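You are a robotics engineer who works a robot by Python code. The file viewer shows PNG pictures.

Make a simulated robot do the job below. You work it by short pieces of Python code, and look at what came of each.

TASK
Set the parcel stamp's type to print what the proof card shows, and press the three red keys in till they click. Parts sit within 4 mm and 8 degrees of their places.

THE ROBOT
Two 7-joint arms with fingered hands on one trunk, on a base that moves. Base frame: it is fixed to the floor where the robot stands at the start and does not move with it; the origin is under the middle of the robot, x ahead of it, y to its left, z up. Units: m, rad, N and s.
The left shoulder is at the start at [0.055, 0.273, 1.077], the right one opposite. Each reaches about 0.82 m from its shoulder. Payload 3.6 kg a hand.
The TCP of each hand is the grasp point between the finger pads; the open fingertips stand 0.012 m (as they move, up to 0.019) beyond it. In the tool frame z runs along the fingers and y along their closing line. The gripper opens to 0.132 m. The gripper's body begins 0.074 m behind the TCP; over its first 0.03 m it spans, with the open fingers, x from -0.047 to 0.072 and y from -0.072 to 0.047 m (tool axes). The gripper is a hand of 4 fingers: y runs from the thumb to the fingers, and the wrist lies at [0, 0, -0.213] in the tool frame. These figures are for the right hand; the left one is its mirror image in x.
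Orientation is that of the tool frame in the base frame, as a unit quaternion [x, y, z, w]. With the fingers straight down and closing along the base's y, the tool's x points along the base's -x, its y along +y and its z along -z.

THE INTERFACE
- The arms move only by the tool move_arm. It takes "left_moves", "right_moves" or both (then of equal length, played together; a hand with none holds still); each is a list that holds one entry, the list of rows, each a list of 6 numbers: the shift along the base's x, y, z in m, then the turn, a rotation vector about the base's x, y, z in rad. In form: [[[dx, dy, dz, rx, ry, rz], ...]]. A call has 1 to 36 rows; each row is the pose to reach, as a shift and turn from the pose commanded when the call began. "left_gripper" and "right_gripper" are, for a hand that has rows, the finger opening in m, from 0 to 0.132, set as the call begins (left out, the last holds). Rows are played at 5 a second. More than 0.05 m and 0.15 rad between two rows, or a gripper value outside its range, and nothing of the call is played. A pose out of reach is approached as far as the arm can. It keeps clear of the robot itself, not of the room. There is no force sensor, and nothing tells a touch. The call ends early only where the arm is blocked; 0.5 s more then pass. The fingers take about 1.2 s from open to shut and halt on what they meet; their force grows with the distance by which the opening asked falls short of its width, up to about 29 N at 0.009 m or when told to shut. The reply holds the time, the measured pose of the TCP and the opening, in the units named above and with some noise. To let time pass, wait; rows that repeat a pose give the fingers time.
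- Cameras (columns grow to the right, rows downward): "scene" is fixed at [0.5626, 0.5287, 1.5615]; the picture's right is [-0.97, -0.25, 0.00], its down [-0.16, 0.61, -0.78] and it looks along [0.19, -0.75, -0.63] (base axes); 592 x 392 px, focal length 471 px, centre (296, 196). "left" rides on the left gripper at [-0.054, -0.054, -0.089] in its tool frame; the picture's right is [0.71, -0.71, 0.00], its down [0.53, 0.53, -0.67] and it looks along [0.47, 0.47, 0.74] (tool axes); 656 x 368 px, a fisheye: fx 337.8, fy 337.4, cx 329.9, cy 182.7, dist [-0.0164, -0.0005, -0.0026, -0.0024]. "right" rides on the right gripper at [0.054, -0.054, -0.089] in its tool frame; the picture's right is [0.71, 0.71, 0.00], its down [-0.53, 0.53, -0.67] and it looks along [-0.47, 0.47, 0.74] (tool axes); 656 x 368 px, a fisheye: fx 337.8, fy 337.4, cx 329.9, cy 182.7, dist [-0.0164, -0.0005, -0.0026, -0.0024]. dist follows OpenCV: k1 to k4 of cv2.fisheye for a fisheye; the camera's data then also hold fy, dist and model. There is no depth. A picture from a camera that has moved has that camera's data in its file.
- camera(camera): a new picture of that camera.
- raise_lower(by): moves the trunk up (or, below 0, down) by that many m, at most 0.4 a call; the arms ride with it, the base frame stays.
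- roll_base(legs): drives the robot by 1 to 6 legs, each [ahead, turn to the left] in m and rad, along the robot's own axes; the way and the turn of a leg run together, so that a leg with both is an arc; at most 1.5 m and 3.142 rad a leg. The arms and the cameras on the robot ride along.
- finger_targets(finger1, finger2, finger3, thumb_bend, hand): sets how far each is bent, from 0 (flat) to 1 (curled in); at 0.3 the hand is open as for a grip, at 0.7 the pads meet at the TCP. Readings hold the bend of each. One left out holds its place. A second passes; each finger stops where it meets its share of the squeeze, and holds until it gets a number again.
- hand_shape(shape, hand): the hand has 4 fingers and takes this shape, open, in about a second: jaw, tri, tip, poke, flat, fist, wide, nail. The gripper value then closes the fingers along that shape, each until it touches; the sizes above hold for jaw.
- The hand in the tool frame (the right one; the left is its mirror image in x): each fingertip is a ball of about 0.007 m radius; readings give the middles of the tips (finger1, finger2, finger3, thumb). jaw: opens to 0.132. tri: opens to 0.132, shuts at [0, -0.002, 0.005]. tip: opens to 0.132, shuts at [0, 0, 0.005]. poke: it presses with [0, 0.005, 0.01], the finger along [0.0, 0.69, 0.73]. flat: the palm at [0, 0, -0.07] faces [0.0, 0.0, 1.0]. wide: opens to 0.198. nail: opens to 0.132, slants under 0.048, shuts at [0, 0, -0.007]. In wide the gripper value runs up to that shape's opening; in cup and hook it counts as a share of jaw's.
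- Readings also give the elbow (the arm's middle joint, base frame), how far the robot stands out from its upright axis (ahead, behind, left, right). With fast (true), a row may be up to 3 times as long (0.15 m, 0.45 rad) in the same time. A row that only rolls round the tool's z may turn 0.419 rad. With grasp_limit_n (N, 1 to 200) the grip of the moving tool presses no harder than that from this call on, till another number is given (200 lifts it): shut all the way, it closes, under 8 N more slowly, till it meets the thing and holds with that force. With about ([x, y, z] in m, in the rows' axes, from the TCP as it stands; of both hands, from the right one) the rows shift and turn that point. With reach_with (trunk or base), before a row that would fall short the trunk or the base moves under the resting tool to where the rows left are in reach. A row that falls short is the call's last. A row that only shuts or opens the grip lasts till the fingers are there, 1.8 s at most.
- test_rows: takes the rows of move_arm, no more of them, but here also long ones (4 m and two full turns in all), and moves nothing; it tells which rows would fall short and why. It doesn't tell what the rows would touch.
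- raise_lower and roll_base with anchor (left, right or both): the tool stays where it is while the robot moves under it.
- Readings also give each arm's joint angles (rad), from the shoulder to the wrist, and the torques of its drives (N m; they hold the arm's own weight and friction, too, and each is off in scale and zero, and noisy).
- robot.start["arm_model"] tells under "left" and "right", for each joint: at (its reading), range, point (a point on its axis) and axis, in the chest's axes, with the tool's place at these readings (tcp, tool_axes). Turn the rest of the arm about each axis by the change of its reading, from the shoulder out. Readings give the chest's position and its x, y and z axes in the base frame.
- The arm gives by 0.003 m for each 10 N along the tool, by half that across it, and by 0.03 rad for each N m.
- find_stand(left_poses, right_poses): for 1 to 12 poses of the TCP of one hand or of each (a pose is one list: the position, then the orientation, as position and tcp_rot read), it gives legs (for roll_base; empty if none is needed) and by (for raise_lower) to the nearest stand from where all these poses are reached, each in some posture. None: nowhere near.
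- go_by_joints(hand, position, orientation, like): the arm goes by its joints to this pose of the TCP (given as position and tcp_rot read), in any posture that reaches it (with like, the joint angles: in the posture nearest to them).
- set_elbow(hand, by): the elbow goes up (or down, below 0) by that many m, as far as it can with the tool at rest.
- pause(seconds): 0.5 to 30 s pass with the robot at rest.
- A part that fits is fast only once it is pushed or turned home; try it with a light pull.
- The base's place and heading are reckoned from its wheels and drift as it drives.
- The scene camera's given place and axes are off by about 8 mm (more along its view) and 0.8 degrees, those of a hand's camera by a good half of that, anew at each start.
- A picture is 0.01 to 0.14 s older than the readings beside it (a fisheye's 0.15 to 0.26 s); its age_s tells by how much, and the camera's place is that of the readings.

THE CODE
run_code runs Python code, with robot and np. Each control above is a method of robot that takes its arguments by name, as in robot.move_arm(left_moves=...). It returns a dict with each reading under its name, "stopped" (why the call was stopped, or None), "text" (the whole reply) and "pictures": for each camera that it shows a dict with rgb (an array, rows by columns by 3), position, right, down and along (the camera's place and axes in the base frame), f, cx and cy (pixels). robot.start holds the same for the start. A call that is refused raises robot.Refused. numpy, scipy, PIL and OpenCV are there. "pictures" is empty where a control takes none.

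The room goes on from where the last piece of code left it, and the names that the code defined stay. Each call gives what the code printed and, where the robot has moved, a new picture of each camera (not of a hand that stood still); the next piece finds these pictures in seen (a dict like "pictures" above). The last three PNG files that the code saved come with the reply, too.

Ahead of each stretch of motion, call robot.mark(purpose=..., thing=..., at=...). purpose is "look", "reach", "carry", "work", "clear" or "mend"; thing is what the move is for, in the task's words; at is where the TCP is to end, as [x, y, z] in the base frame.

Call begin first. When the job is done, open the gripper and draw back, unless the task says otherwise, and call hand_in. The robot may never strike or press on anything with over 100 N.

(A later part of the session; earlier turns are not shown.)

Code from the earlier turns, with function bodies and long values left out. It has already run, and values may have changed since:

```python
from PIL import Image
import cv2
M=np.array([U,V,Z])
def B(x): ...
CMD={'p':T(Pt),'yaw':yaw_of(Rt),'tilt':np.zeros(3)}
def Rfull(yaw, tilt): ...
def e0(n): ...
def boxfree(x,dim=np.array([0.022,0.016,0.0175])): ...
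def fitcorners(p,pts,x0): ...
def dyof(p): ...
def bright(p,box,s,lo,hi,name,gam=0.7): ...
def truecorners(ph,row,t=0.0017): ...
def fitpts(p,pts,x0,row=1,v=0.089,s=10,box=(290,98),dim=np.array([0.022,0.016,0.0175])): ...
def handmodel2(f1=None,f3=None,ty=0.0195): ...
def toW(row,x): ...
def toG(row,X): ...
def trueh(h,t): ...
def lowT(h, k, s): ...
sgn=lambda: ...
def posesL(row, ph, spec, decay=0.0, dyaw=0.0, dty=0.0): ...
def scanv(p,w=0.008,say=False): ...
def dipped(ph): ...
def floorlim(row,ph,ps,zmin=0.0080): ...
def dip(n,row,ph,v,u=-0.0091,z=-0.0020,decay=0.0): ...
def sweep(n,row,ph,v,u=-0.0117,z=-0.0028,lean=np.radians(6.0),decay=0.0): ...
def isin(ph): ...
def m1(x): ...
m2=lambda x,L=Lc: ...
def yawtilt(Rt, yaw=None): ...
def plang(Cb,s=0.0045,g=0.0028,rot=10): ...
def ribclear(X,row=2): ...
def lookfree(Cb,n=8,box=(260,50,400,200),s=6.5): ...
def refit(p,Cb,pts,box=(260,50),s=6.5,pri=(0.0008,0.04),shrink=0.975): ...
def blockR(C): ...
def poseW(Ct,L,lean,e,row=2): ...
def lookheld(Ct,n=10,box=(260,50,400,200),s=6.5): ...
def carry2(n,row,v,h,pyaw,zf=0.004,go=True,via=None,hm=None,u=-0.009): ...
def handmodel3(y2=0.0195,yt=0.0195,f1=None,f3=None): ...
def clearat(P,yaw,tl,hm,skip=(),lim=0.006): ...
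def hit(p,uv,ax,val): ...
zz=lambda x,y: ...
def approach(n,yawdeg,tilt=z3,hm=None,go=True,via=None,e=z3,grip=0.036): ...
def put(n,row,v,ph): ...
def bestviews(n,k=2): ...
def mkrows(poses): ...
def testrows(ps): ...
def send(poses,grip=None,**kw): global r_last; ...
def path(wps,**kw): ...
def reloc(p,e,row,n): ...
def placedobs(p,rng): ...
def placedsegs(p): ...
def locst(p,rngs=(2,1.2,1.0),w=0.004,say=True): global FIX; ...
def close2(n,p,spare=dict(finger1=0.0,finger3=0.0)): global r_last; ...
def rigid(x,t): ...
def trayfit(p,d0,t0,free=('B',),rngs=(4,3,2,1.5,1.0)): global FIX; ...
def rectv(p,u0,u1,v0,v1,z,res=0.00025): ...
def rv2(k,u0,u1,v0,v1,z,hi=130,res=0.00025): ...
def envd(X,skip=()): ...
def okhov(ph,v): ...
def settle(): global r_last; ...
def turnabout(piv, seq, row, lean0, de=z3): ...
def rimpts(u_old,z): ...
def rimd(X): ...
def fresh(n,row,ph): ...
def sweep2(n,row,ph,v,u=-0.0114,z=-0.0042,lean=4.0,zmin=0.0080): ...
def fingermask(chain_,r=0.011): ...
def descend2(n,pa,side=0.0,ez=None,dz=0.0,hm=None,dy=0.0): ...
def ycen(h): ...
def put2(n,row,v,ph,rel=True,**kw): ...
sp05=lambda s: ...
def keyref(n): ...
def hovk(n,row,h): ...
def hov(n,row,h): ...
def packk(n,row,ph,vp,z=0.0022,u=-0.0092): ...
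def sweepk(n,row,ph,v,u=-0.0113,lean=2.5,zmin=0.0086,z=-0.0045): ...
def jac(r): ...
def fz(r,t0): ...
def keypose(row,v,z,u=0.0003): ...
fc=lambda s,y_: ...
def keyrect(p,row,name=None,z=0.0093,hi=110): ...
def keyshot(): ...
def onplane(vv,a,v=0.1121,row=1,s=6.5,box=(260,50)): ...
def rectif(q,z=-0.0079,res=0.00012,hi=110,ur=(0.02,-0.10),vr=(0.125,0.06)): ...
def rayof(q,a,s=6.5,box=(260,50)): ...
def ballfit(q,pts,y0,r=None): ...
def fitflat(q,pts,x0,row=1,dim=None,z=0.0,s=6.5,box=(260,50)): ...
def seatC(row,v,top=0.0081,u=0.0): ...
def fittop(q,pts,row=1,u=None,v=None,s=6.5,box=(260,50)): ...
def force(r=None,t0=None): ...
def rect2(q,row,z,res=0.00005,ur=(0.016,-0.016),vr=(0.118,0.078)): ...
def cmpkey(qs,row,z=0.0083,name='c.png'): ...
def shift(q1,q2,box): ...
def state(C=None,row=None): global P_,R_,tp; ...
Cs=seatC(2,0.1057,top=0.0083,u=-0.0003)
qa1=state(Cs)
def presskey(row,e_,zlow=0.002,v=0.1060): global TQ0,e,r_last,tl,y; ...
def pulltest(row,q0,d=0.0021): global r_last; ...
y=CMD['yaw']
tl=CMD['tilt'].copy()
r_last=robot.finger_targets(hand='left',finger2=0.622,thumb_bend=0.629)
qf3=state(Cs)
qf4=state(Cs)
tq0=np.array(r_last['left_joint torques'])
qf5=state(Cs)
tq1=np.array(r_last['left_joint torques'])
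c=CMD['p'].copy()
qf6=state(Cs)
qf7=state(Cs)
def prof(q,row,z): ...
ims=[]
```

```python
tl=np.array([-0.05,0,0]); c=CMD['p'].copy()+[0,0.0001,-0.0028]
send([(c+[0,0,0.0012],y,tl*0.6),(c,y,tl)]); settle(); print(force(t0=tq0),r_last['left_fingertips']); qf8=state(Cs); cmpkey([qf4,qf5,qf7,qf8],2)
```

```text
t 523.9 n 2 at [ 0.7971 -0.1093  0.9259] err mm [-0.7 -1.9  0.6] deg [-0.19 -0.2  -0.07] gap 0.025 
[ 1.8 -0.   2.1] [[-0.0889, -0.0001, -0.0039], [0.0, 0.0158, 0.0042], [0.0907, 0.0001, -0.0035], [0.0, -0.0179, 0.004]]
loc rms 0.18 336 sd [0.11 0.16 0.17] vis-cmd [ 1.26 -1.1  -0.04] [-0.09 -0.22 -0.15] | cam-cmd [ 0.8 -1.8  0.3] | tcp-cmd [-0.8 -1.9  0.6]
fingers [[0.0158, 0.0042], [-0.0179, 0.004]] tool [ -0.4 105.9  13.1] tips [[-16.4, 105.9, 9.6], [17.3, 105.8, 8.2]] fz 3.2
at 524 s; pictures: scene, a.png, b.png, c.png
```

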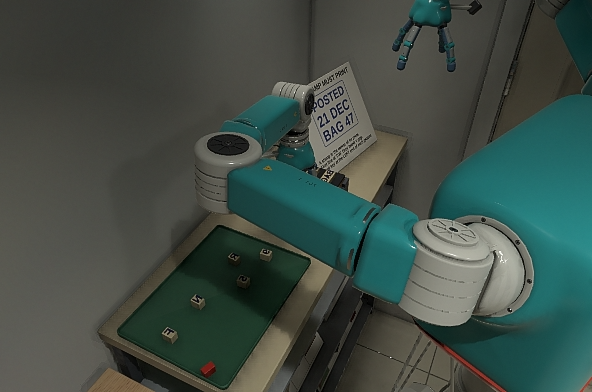

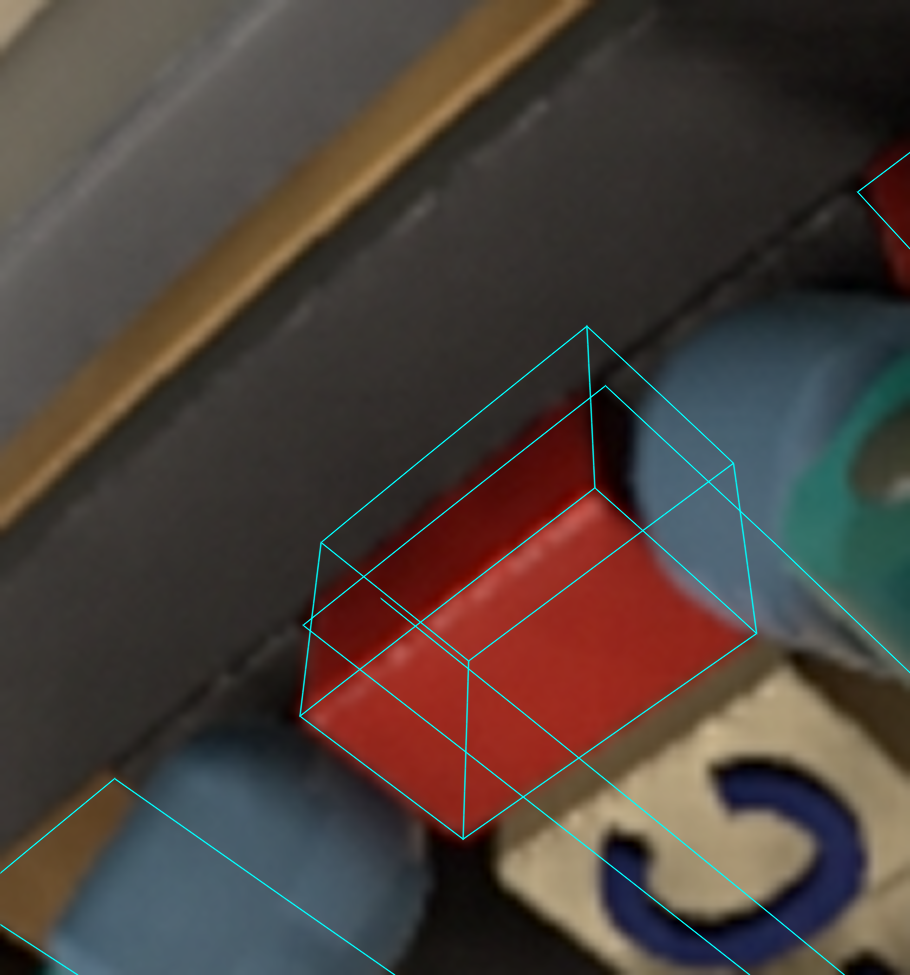

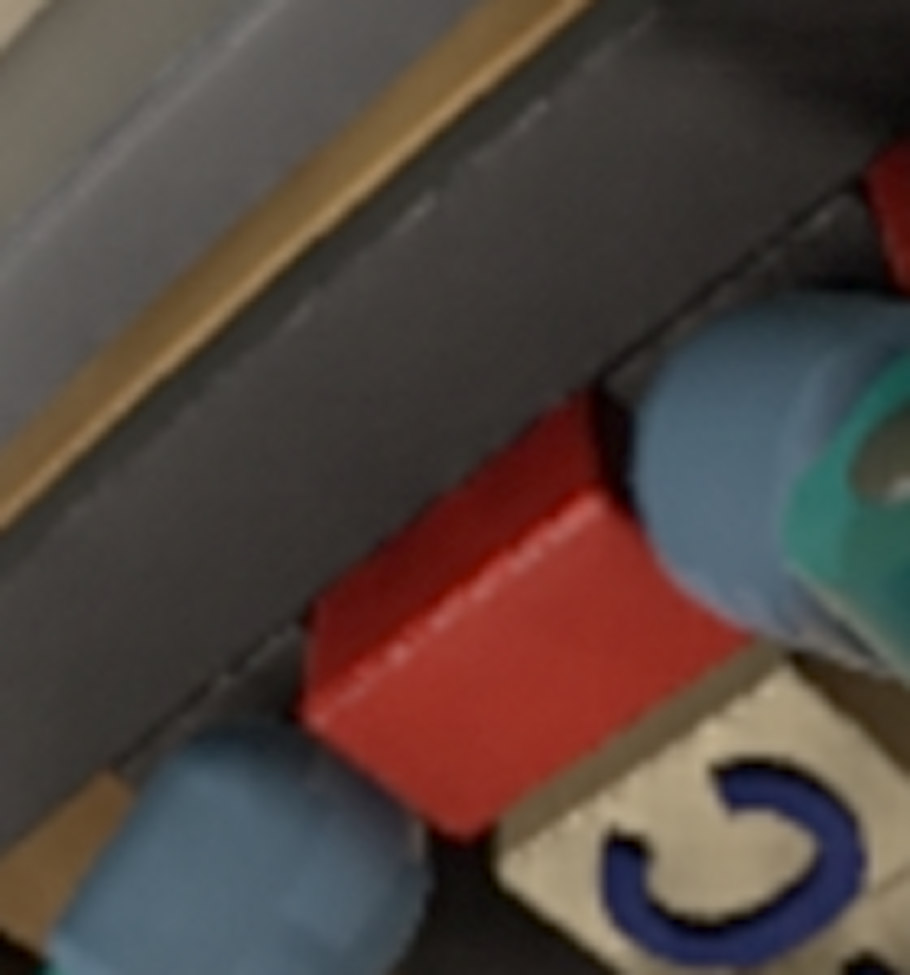

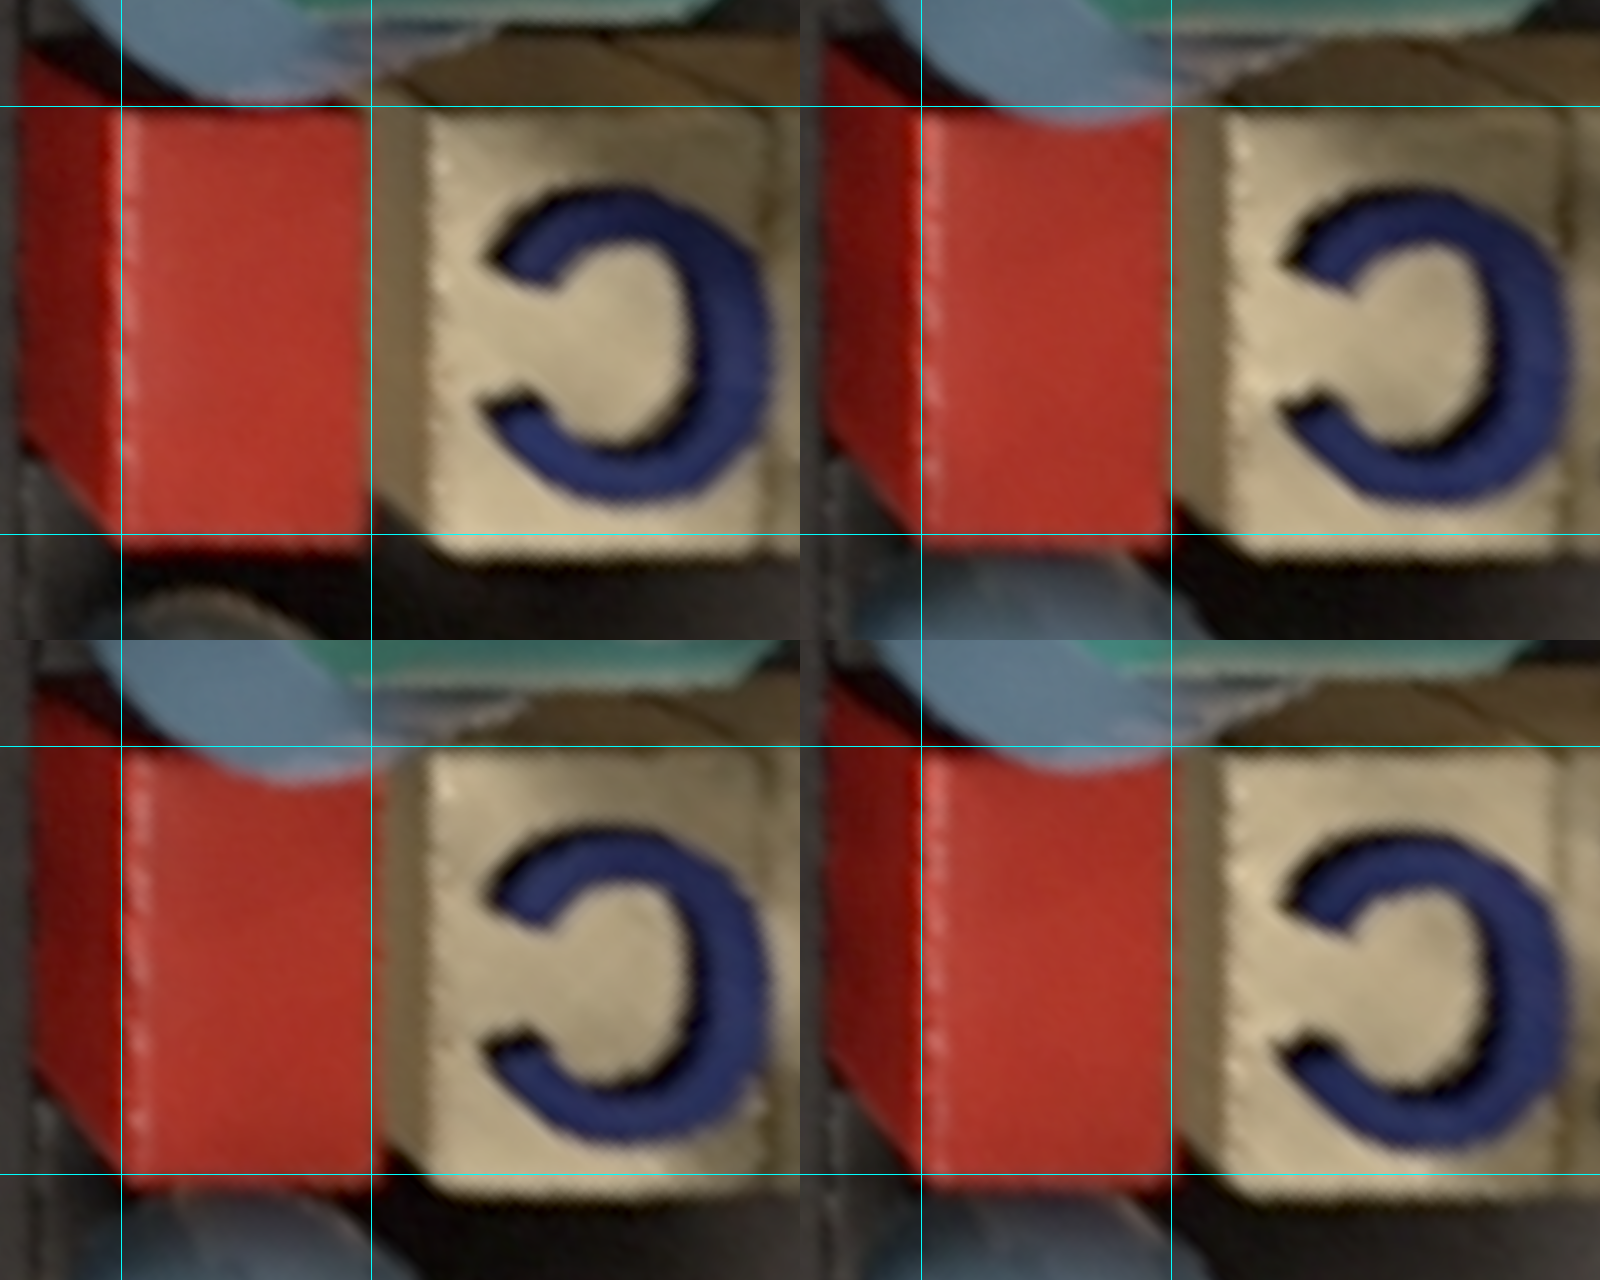

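```python
for t_ in ([0,0.04,0],[0,-0.04,0]):
    Rn=M@Rfull(y,np.array(t_)); print(t_,np.round(np.array([[-0.09,0,-0.004],[0.09,0,-0.004],[0,0,0.005]])@Rn.T*1e3,1).tolist())
sg=[s for s in (0.04,-0.04) if (lambda X: X[np.argmin(X[:,1]),2]>X[np.argmax(X[:,1]),2])(np.array([[-0.09,0,0],[0.09,0,0]])@(M@Rfull(y,np.array([0,s,0]))).T)][0]
tl=np.array([0,sg,0]); c=CMD['p'].copy()+[0,0.0002,0]
send([(c,y,tl),(c,y,tl),(c,y,tl)],grip=0.014,grasp_limit_n=4); settle(); print(force(t0=tq0),r_last['left_fingertips']); qf9=state(Cs); cmpkey([qf4,qf5,qf8,qf9],2)
```

```text
[0, 0.04, 0] [[0.3, 90.1, 0.4], [-0.3, -89.8, 7.6], [-0.0, -0.2, -5.0]]
[0, -0.04, 0] [[0.3, 89.8, 7.6], [-0.3, -90.1, 0.4], [0.0, 0.2, -5.0]]
t 525.2 n 3 at [ 0.7969 -0.1092  0.9256] err mm [-0.9 -2.   0.3] deg [ 0.    0.1  -0.08] gap 0.0239 
[0.9 0.4 1.8] [[-0.0864, -0.0005, -0.0018], [0.0, 0.0158, 0.0042], [0.0872, -0.0001, -0.0019], [0.0003, -0.0174, 0.0038]]
loc rms 0.19 407 sd [0.04 0.08 0.06] vis-cmd [ 1.26 -1.06 -0.19] [ 0.04  0.02 -0.14] | cam-cmd [ 0.6 -1.4  0. ] | tcp-cmd [-0.9 -2.1  0.1]
fingers [[0.0158, 0.0042], [-0.0174, 0.0038]] tool [ -0.4 106.1  12.9] tips [[-16.2, 106.0, 8.7], [17.0, 105.6, 9.1]] fz 2.4
at 526 s; pictures: scene, a.png, b.png, c.png
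```

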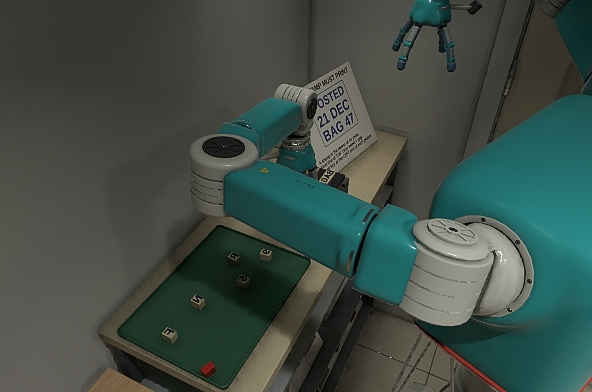

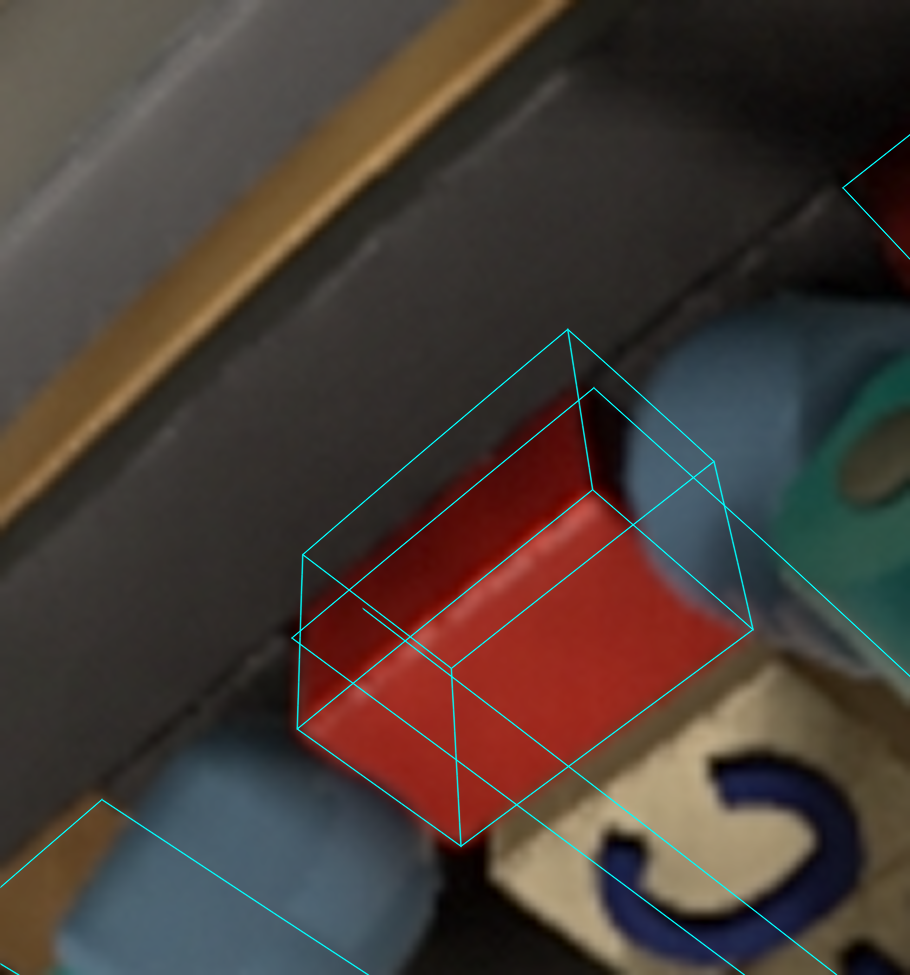

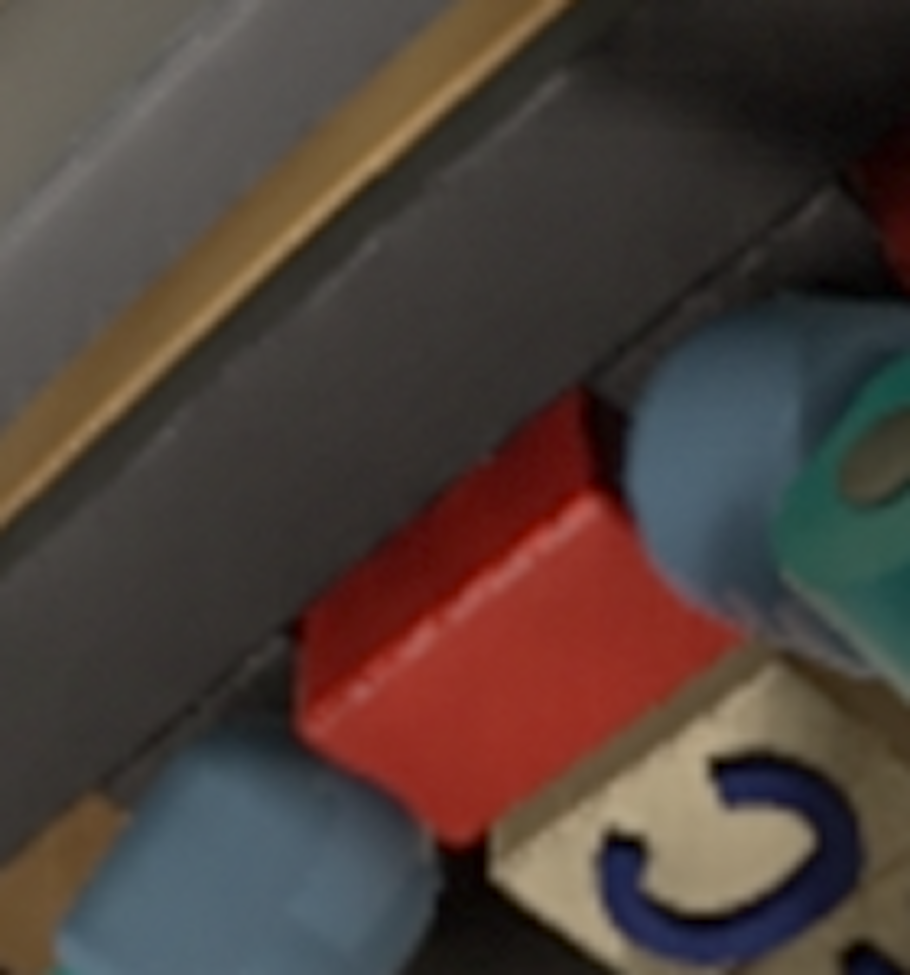

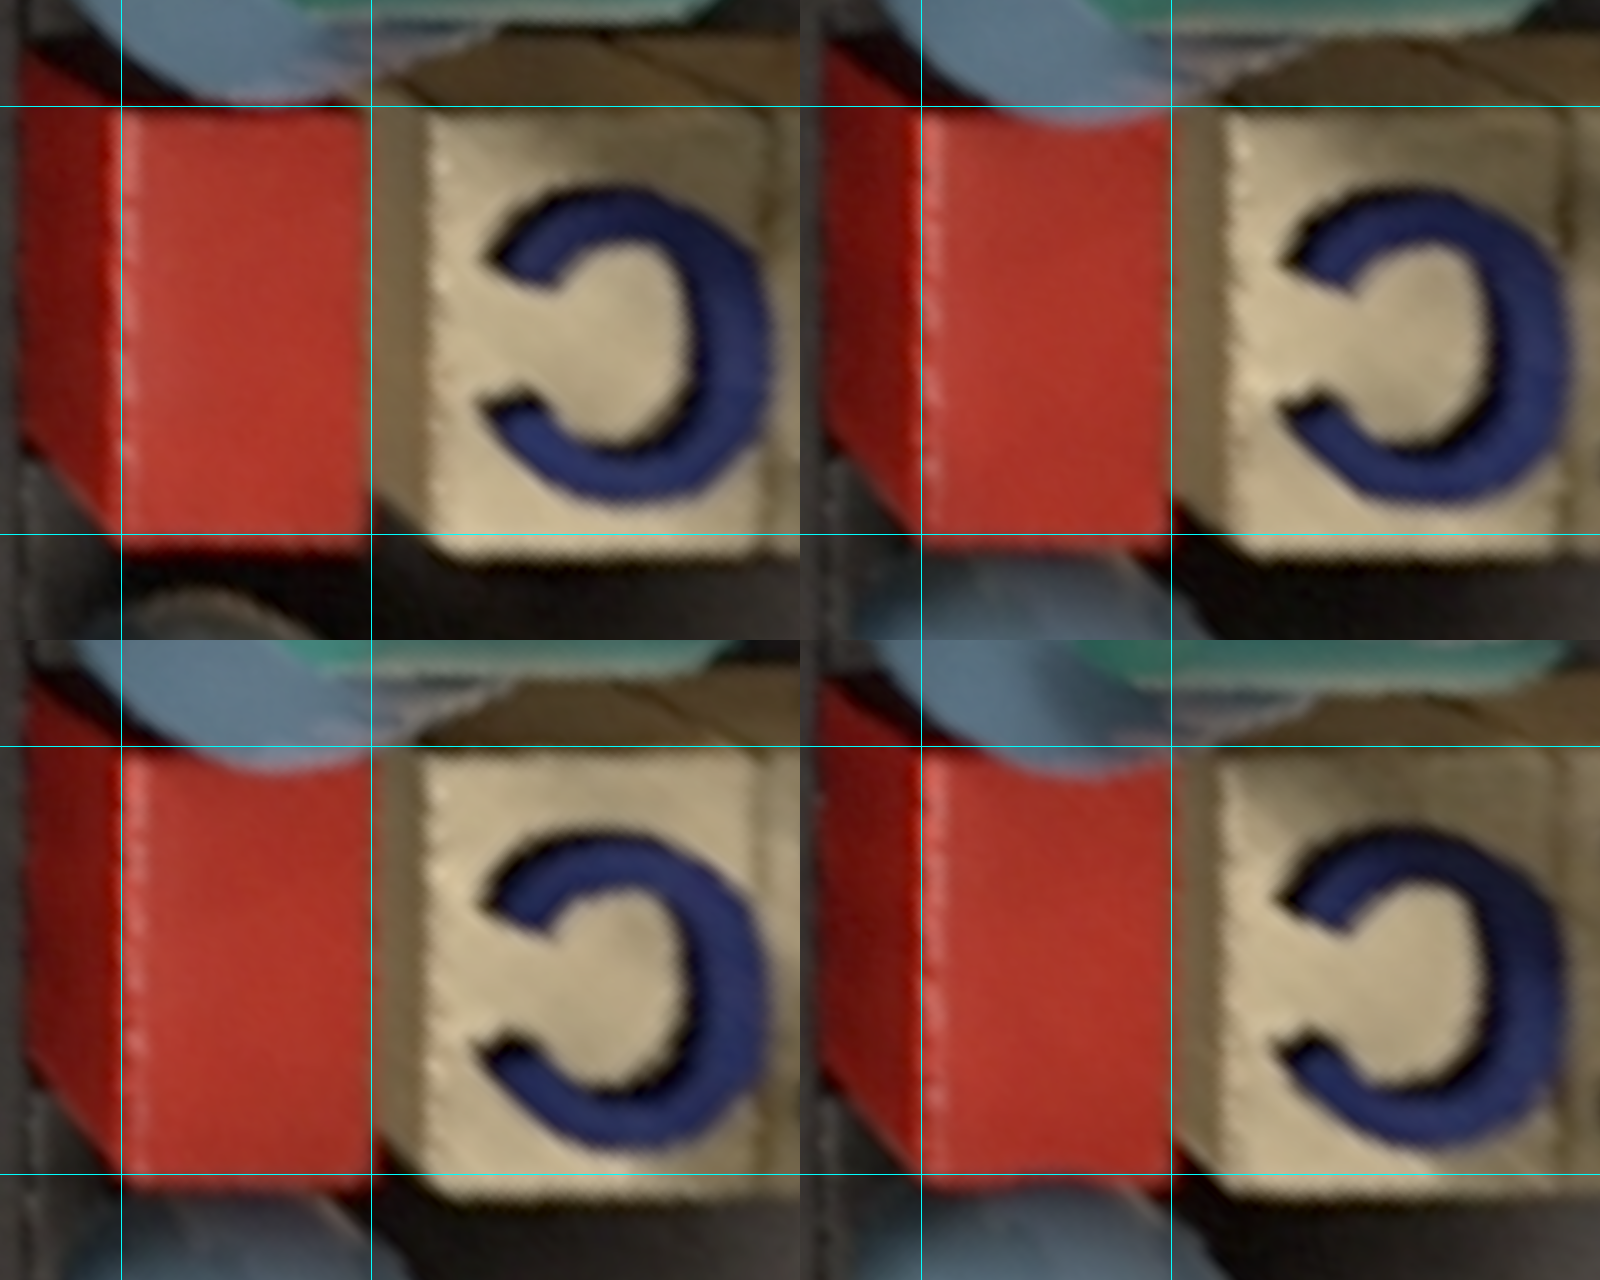

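```python
tq1=np.array(r_last['left_joint torques'])
c=CMD['p'].copy(); send([(c+[0,0,0.001],y,tl),(c+[0,0,0.002],y,tl)]); print(force(t0=tq1)); settle(); print(force(t0=tq1),force(t0=tq0),r_last['left_finger_gap'],r_last['left_fingertips']); qg1=state(Cs); cmpkey([qf4,qf9,qg1,qa1],2)
```

```text
t 526.4 n 2 at [ 0.7982 -0.1084  0.9253] err mm [ 0.3 -1.3 -2. ] deg [-0.01  0.26 -0.17] gap 0.0239 
[ 0.8  0.3 -1.7]
[ 1.1  1.  -1.9] [ 2.1  1.4 -0.2] 0.0239 [[-0.086, 0.0004, -0.0019], [0.0, 0.0158, 0.0042], [0.0872, -0.0001, -0.0019], [0.0004, -0.0172, 0.0047]]
loc rms 0.22 406 sd [0.04 0.08 0.06] vis-cmd [ 1.15 -1.01 -0.97] [ 0.16  0.16 -0.12] | cam-cmd [ 0.9 -1.4 -0.1] | tcp-cmd [ 0.3 -1.3 -1.9]
fingers [[0.0158, 0.0042], [-0.0172, 0.0047]] tool [ -0.5 106.2  14.1] tips [[-16.4, 106.1, 10.0], [16.6, 105.6, 9.4]] fz 0.4
at 527 s; pictures: scene, a.png, b.png, c.png
```

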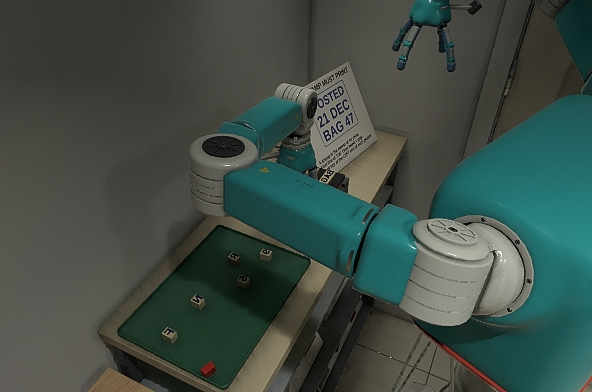

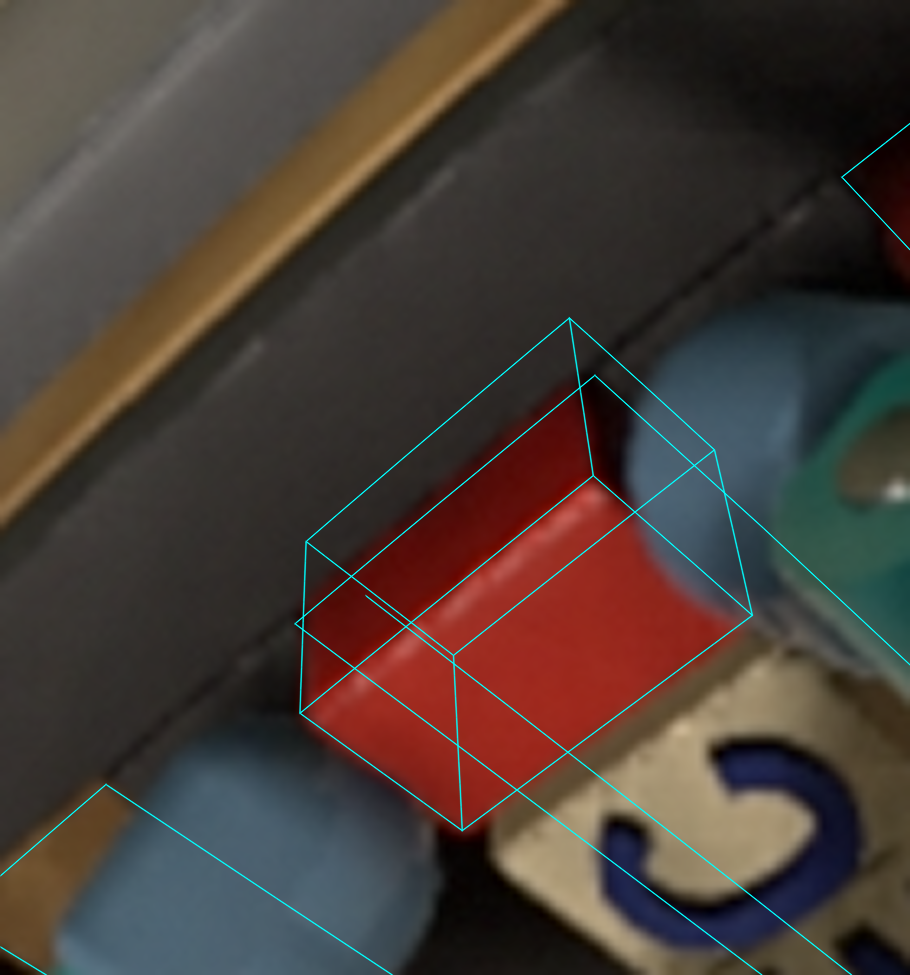

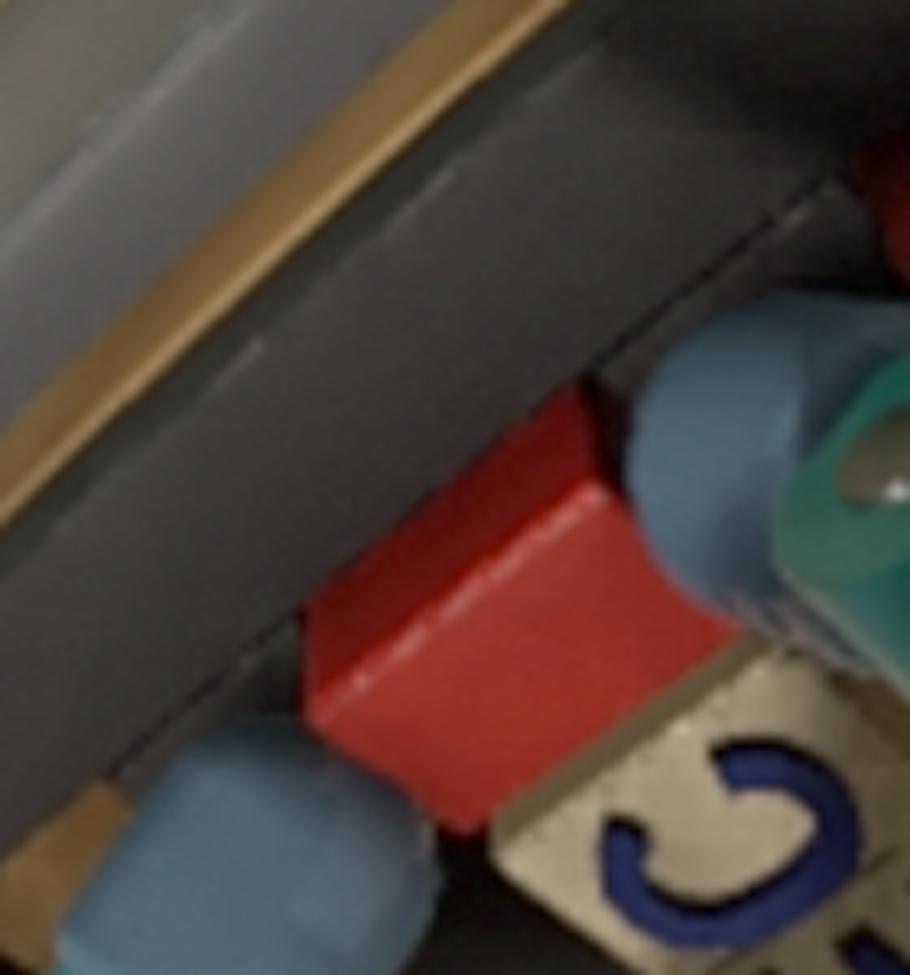

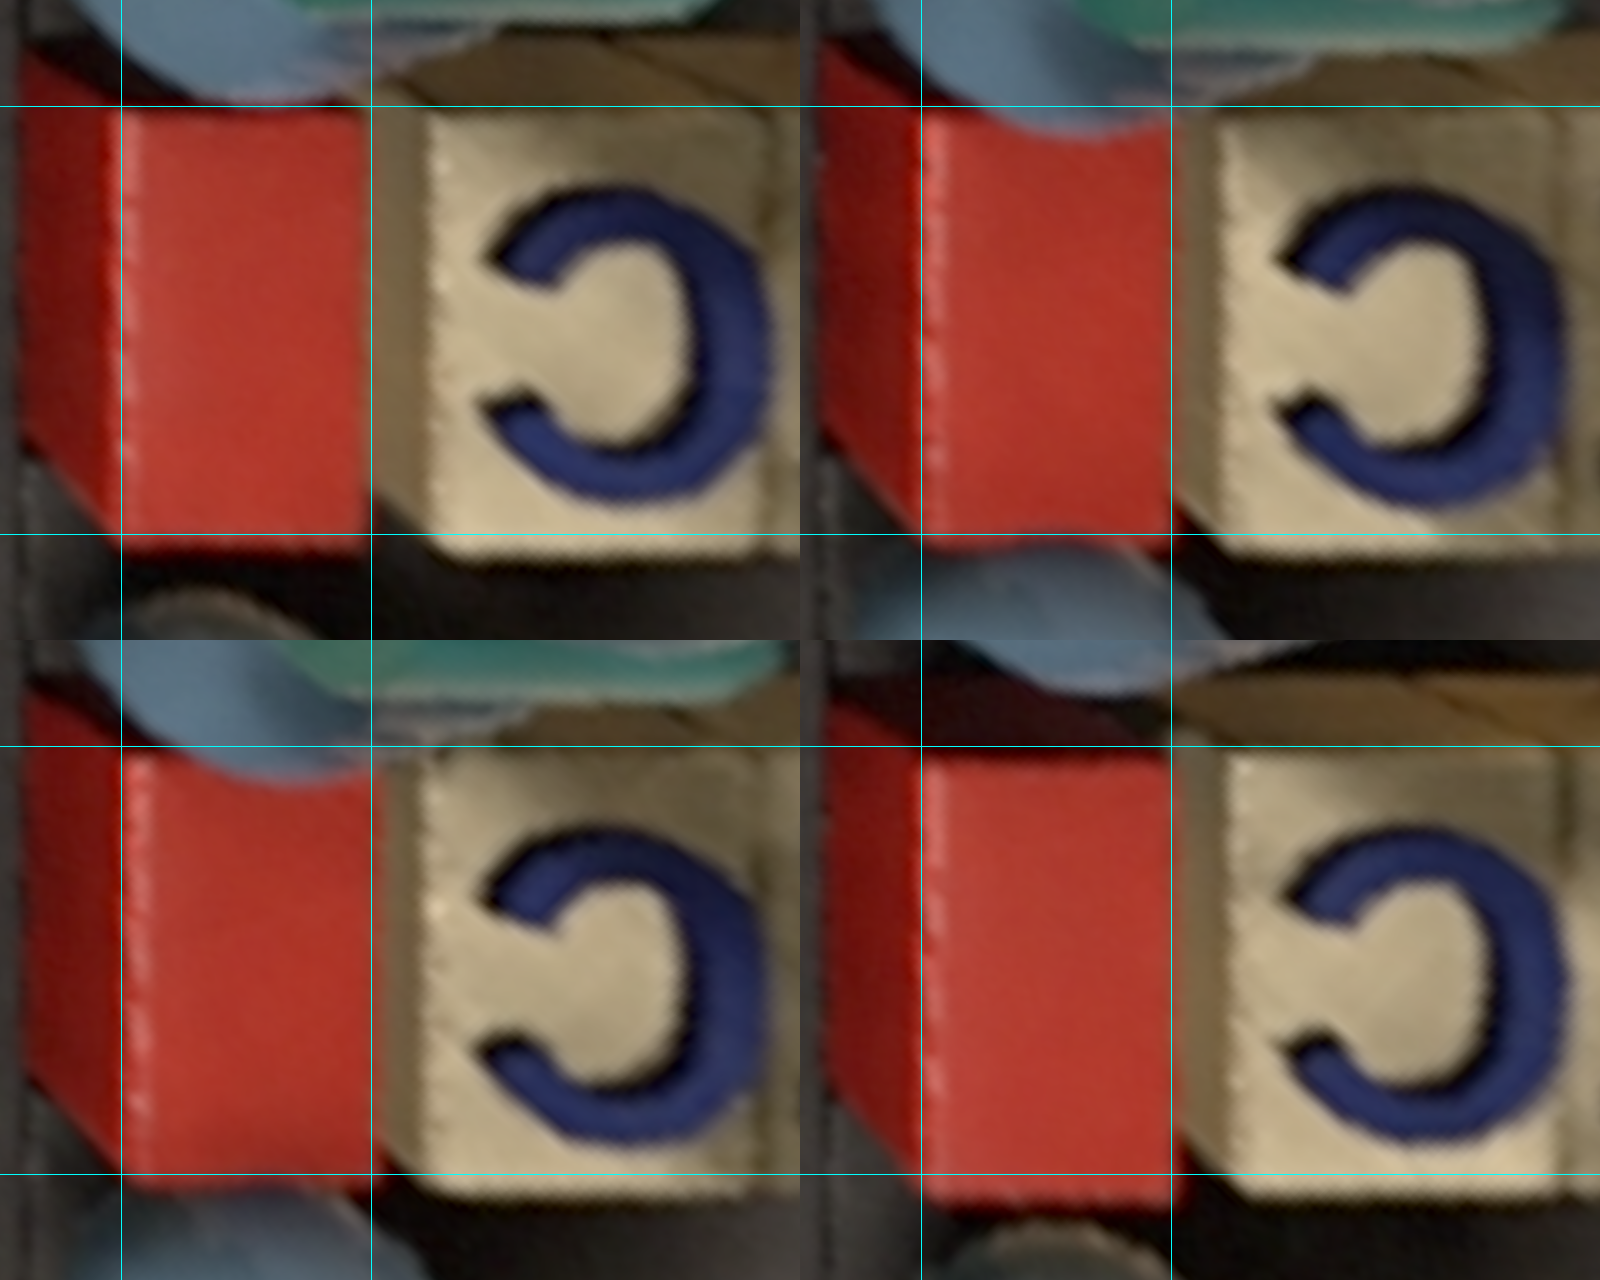

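```python
c=CMD['p'].copy(); send([(c+[-0.0002,0,0.0015],y,tl)]); print(force(t0=tq1)); settle(); print(force(t0=tq1),force(t0=tq0),r_last['left_finger_gap'],r_last['left_fingertips']); qg2=state(Cs); cmpkey([qf4,qf9,qg1,qg2],2)
```

```text
t 527.6 n 1 at [ 0.7976 -0.1074  0.9268] err mm [-0.1 -0.2 -2. ] deg [-0.01  0.26 -0.17] gap 0.0228 
[ 1.  -0.3 -3.2]
[ 0.8  0.4 -2.7] [ 1.7  0.7 -0.9] 0.0229 [[-0.0855, 0.0, -0.0023], [0.0005, 0.0144, 0.0038], [0.0872, -0.0001, -0.0019], [0.0004, -0.0172, 0.0047]]
loc rms 0.21 414 sd [0.04 0.07 0.06] vis-cmd [ 1.17 -1.16 -1.36] [ 0.11  0.17 -0.1 ] | cam-cmd [ 1.3 -1.  -1.9] | tcp-cmd [-0.2 -0.3 -1.9]
fingers [[0.0144, 0.0038], [-0.0172, 0.0047]] tool [ -0.7 106.   15.2] tips [[-15.1, 105.4, 11.5], [16.5, 105.4, 10.5]] fz -0.2
at 528 s; pictures: scene, a.png, b.png, c.png
```

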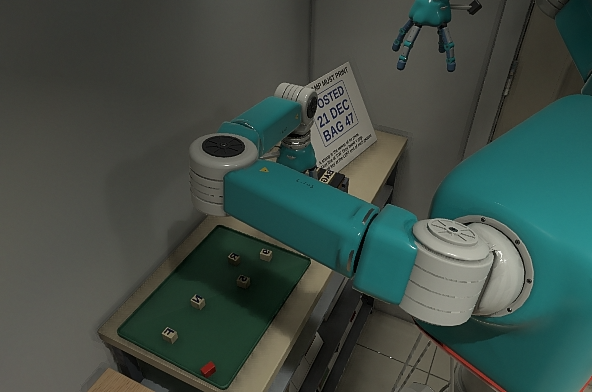

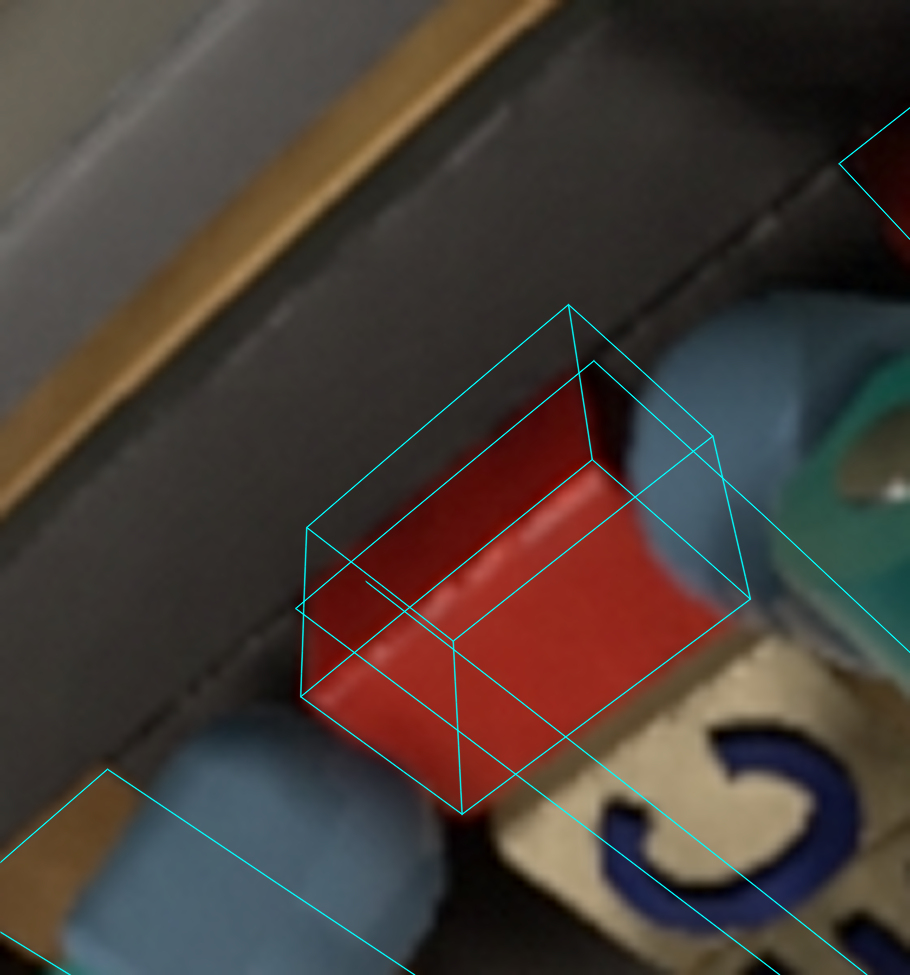

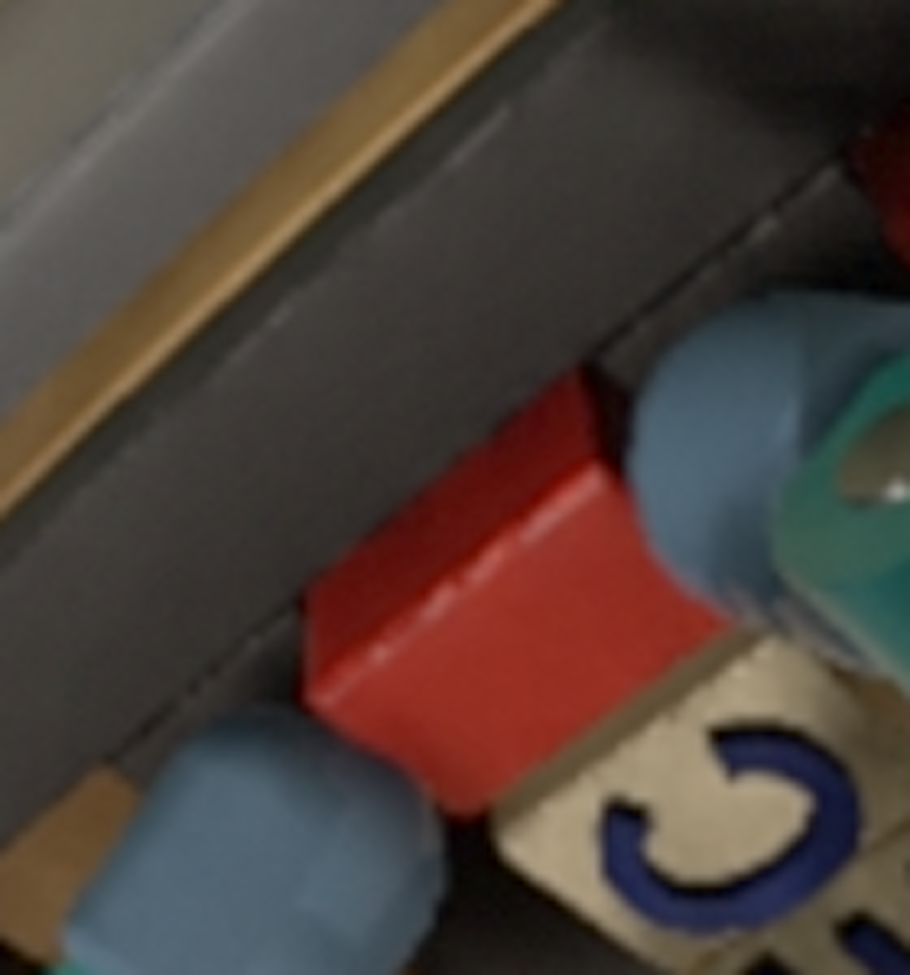

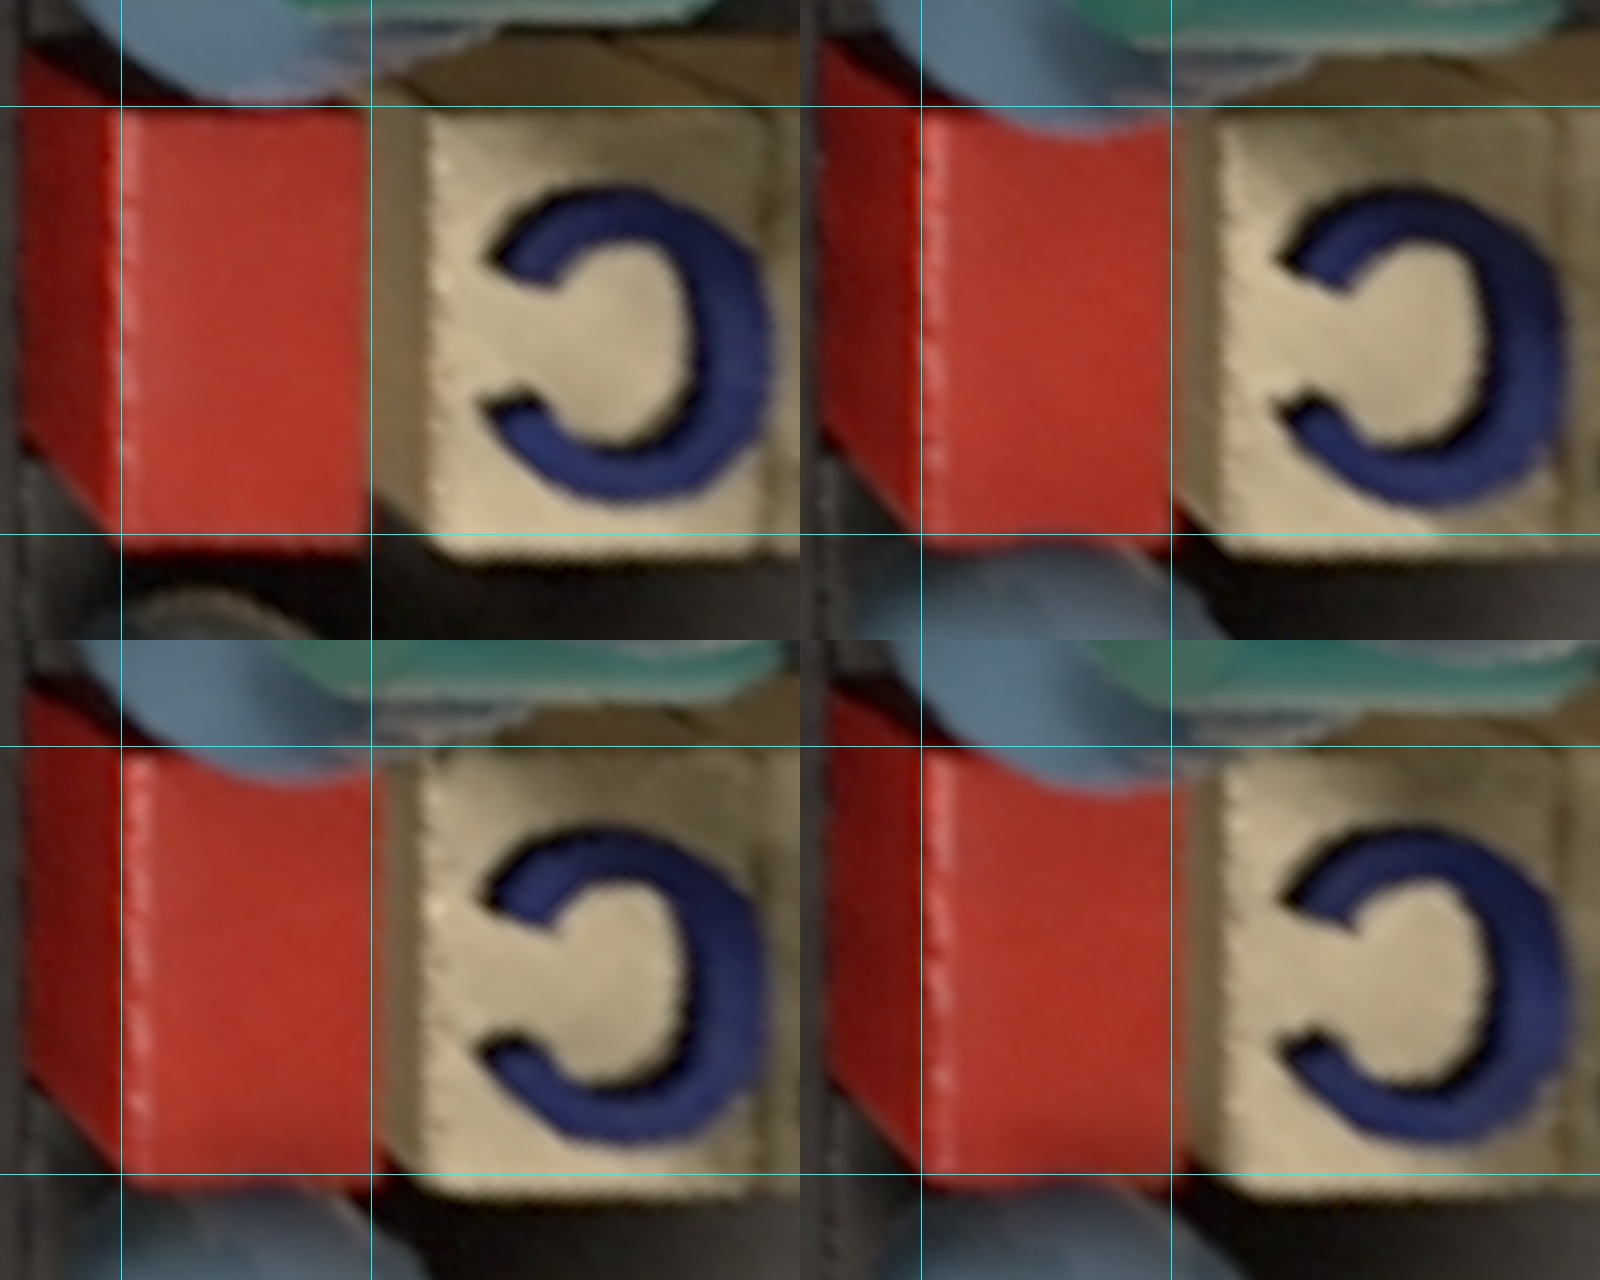

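```python
robot.mark(purpose='clear',thing='red key',at=[float(x) for x in B(CMD['p']+[0,0,0.002])])
c=CMD['p'].copy(); tl=np.zeros(3); send([(c,y,CMD['tilt']),(c+[0,0,0.0005],y,tl),(c+[0,0,0.0005],y,tl)],grip=0.027,grasp_limit_n=200); settle(); print(force(t0=tq0),r_last['left_finger_gap'],r_last['left_fingertips']); qg3=state(Cs); cmpkey([qf3,qg3,qg2,qa1],2)
```

```text
t 529.6 n 3 at [ 0.7972 -0.1084  0.9278] err mm [-0.4 -1.2 -1.5] deg [ 0.06  0.25 -0.08] gap 0.0273 
[ 0.2  0.7 -0.2] 0.0278 [[-0.096, -0.0003, -0.0097], [-0.0002, 0.0198, 0.0052], [0.0916, 0.001, -0.0053], [-0.0001, -0.02, 0.0046]]
loc rms 0.21 405 sd [0.04 0.07 0.06] vis-cmd [ 0.93 -1.89  0.01] [ 0.08  0.21 -0.1 ] | cam-cmd [-0.3 -2.2 -0.1] | tcp-cmd [-0.5 -1.3 -1.6]
fingers [[0.0198, 0.0052], [-0.02, 0.0046]] tool [ -1.  105.3  17.1] tips [[-20.8, 105.5, 12.0], [19.0, 105.4, 12.4]] fz 0.0
at 530 s; pictures: scene, left, a.png, b.png, c.png
```

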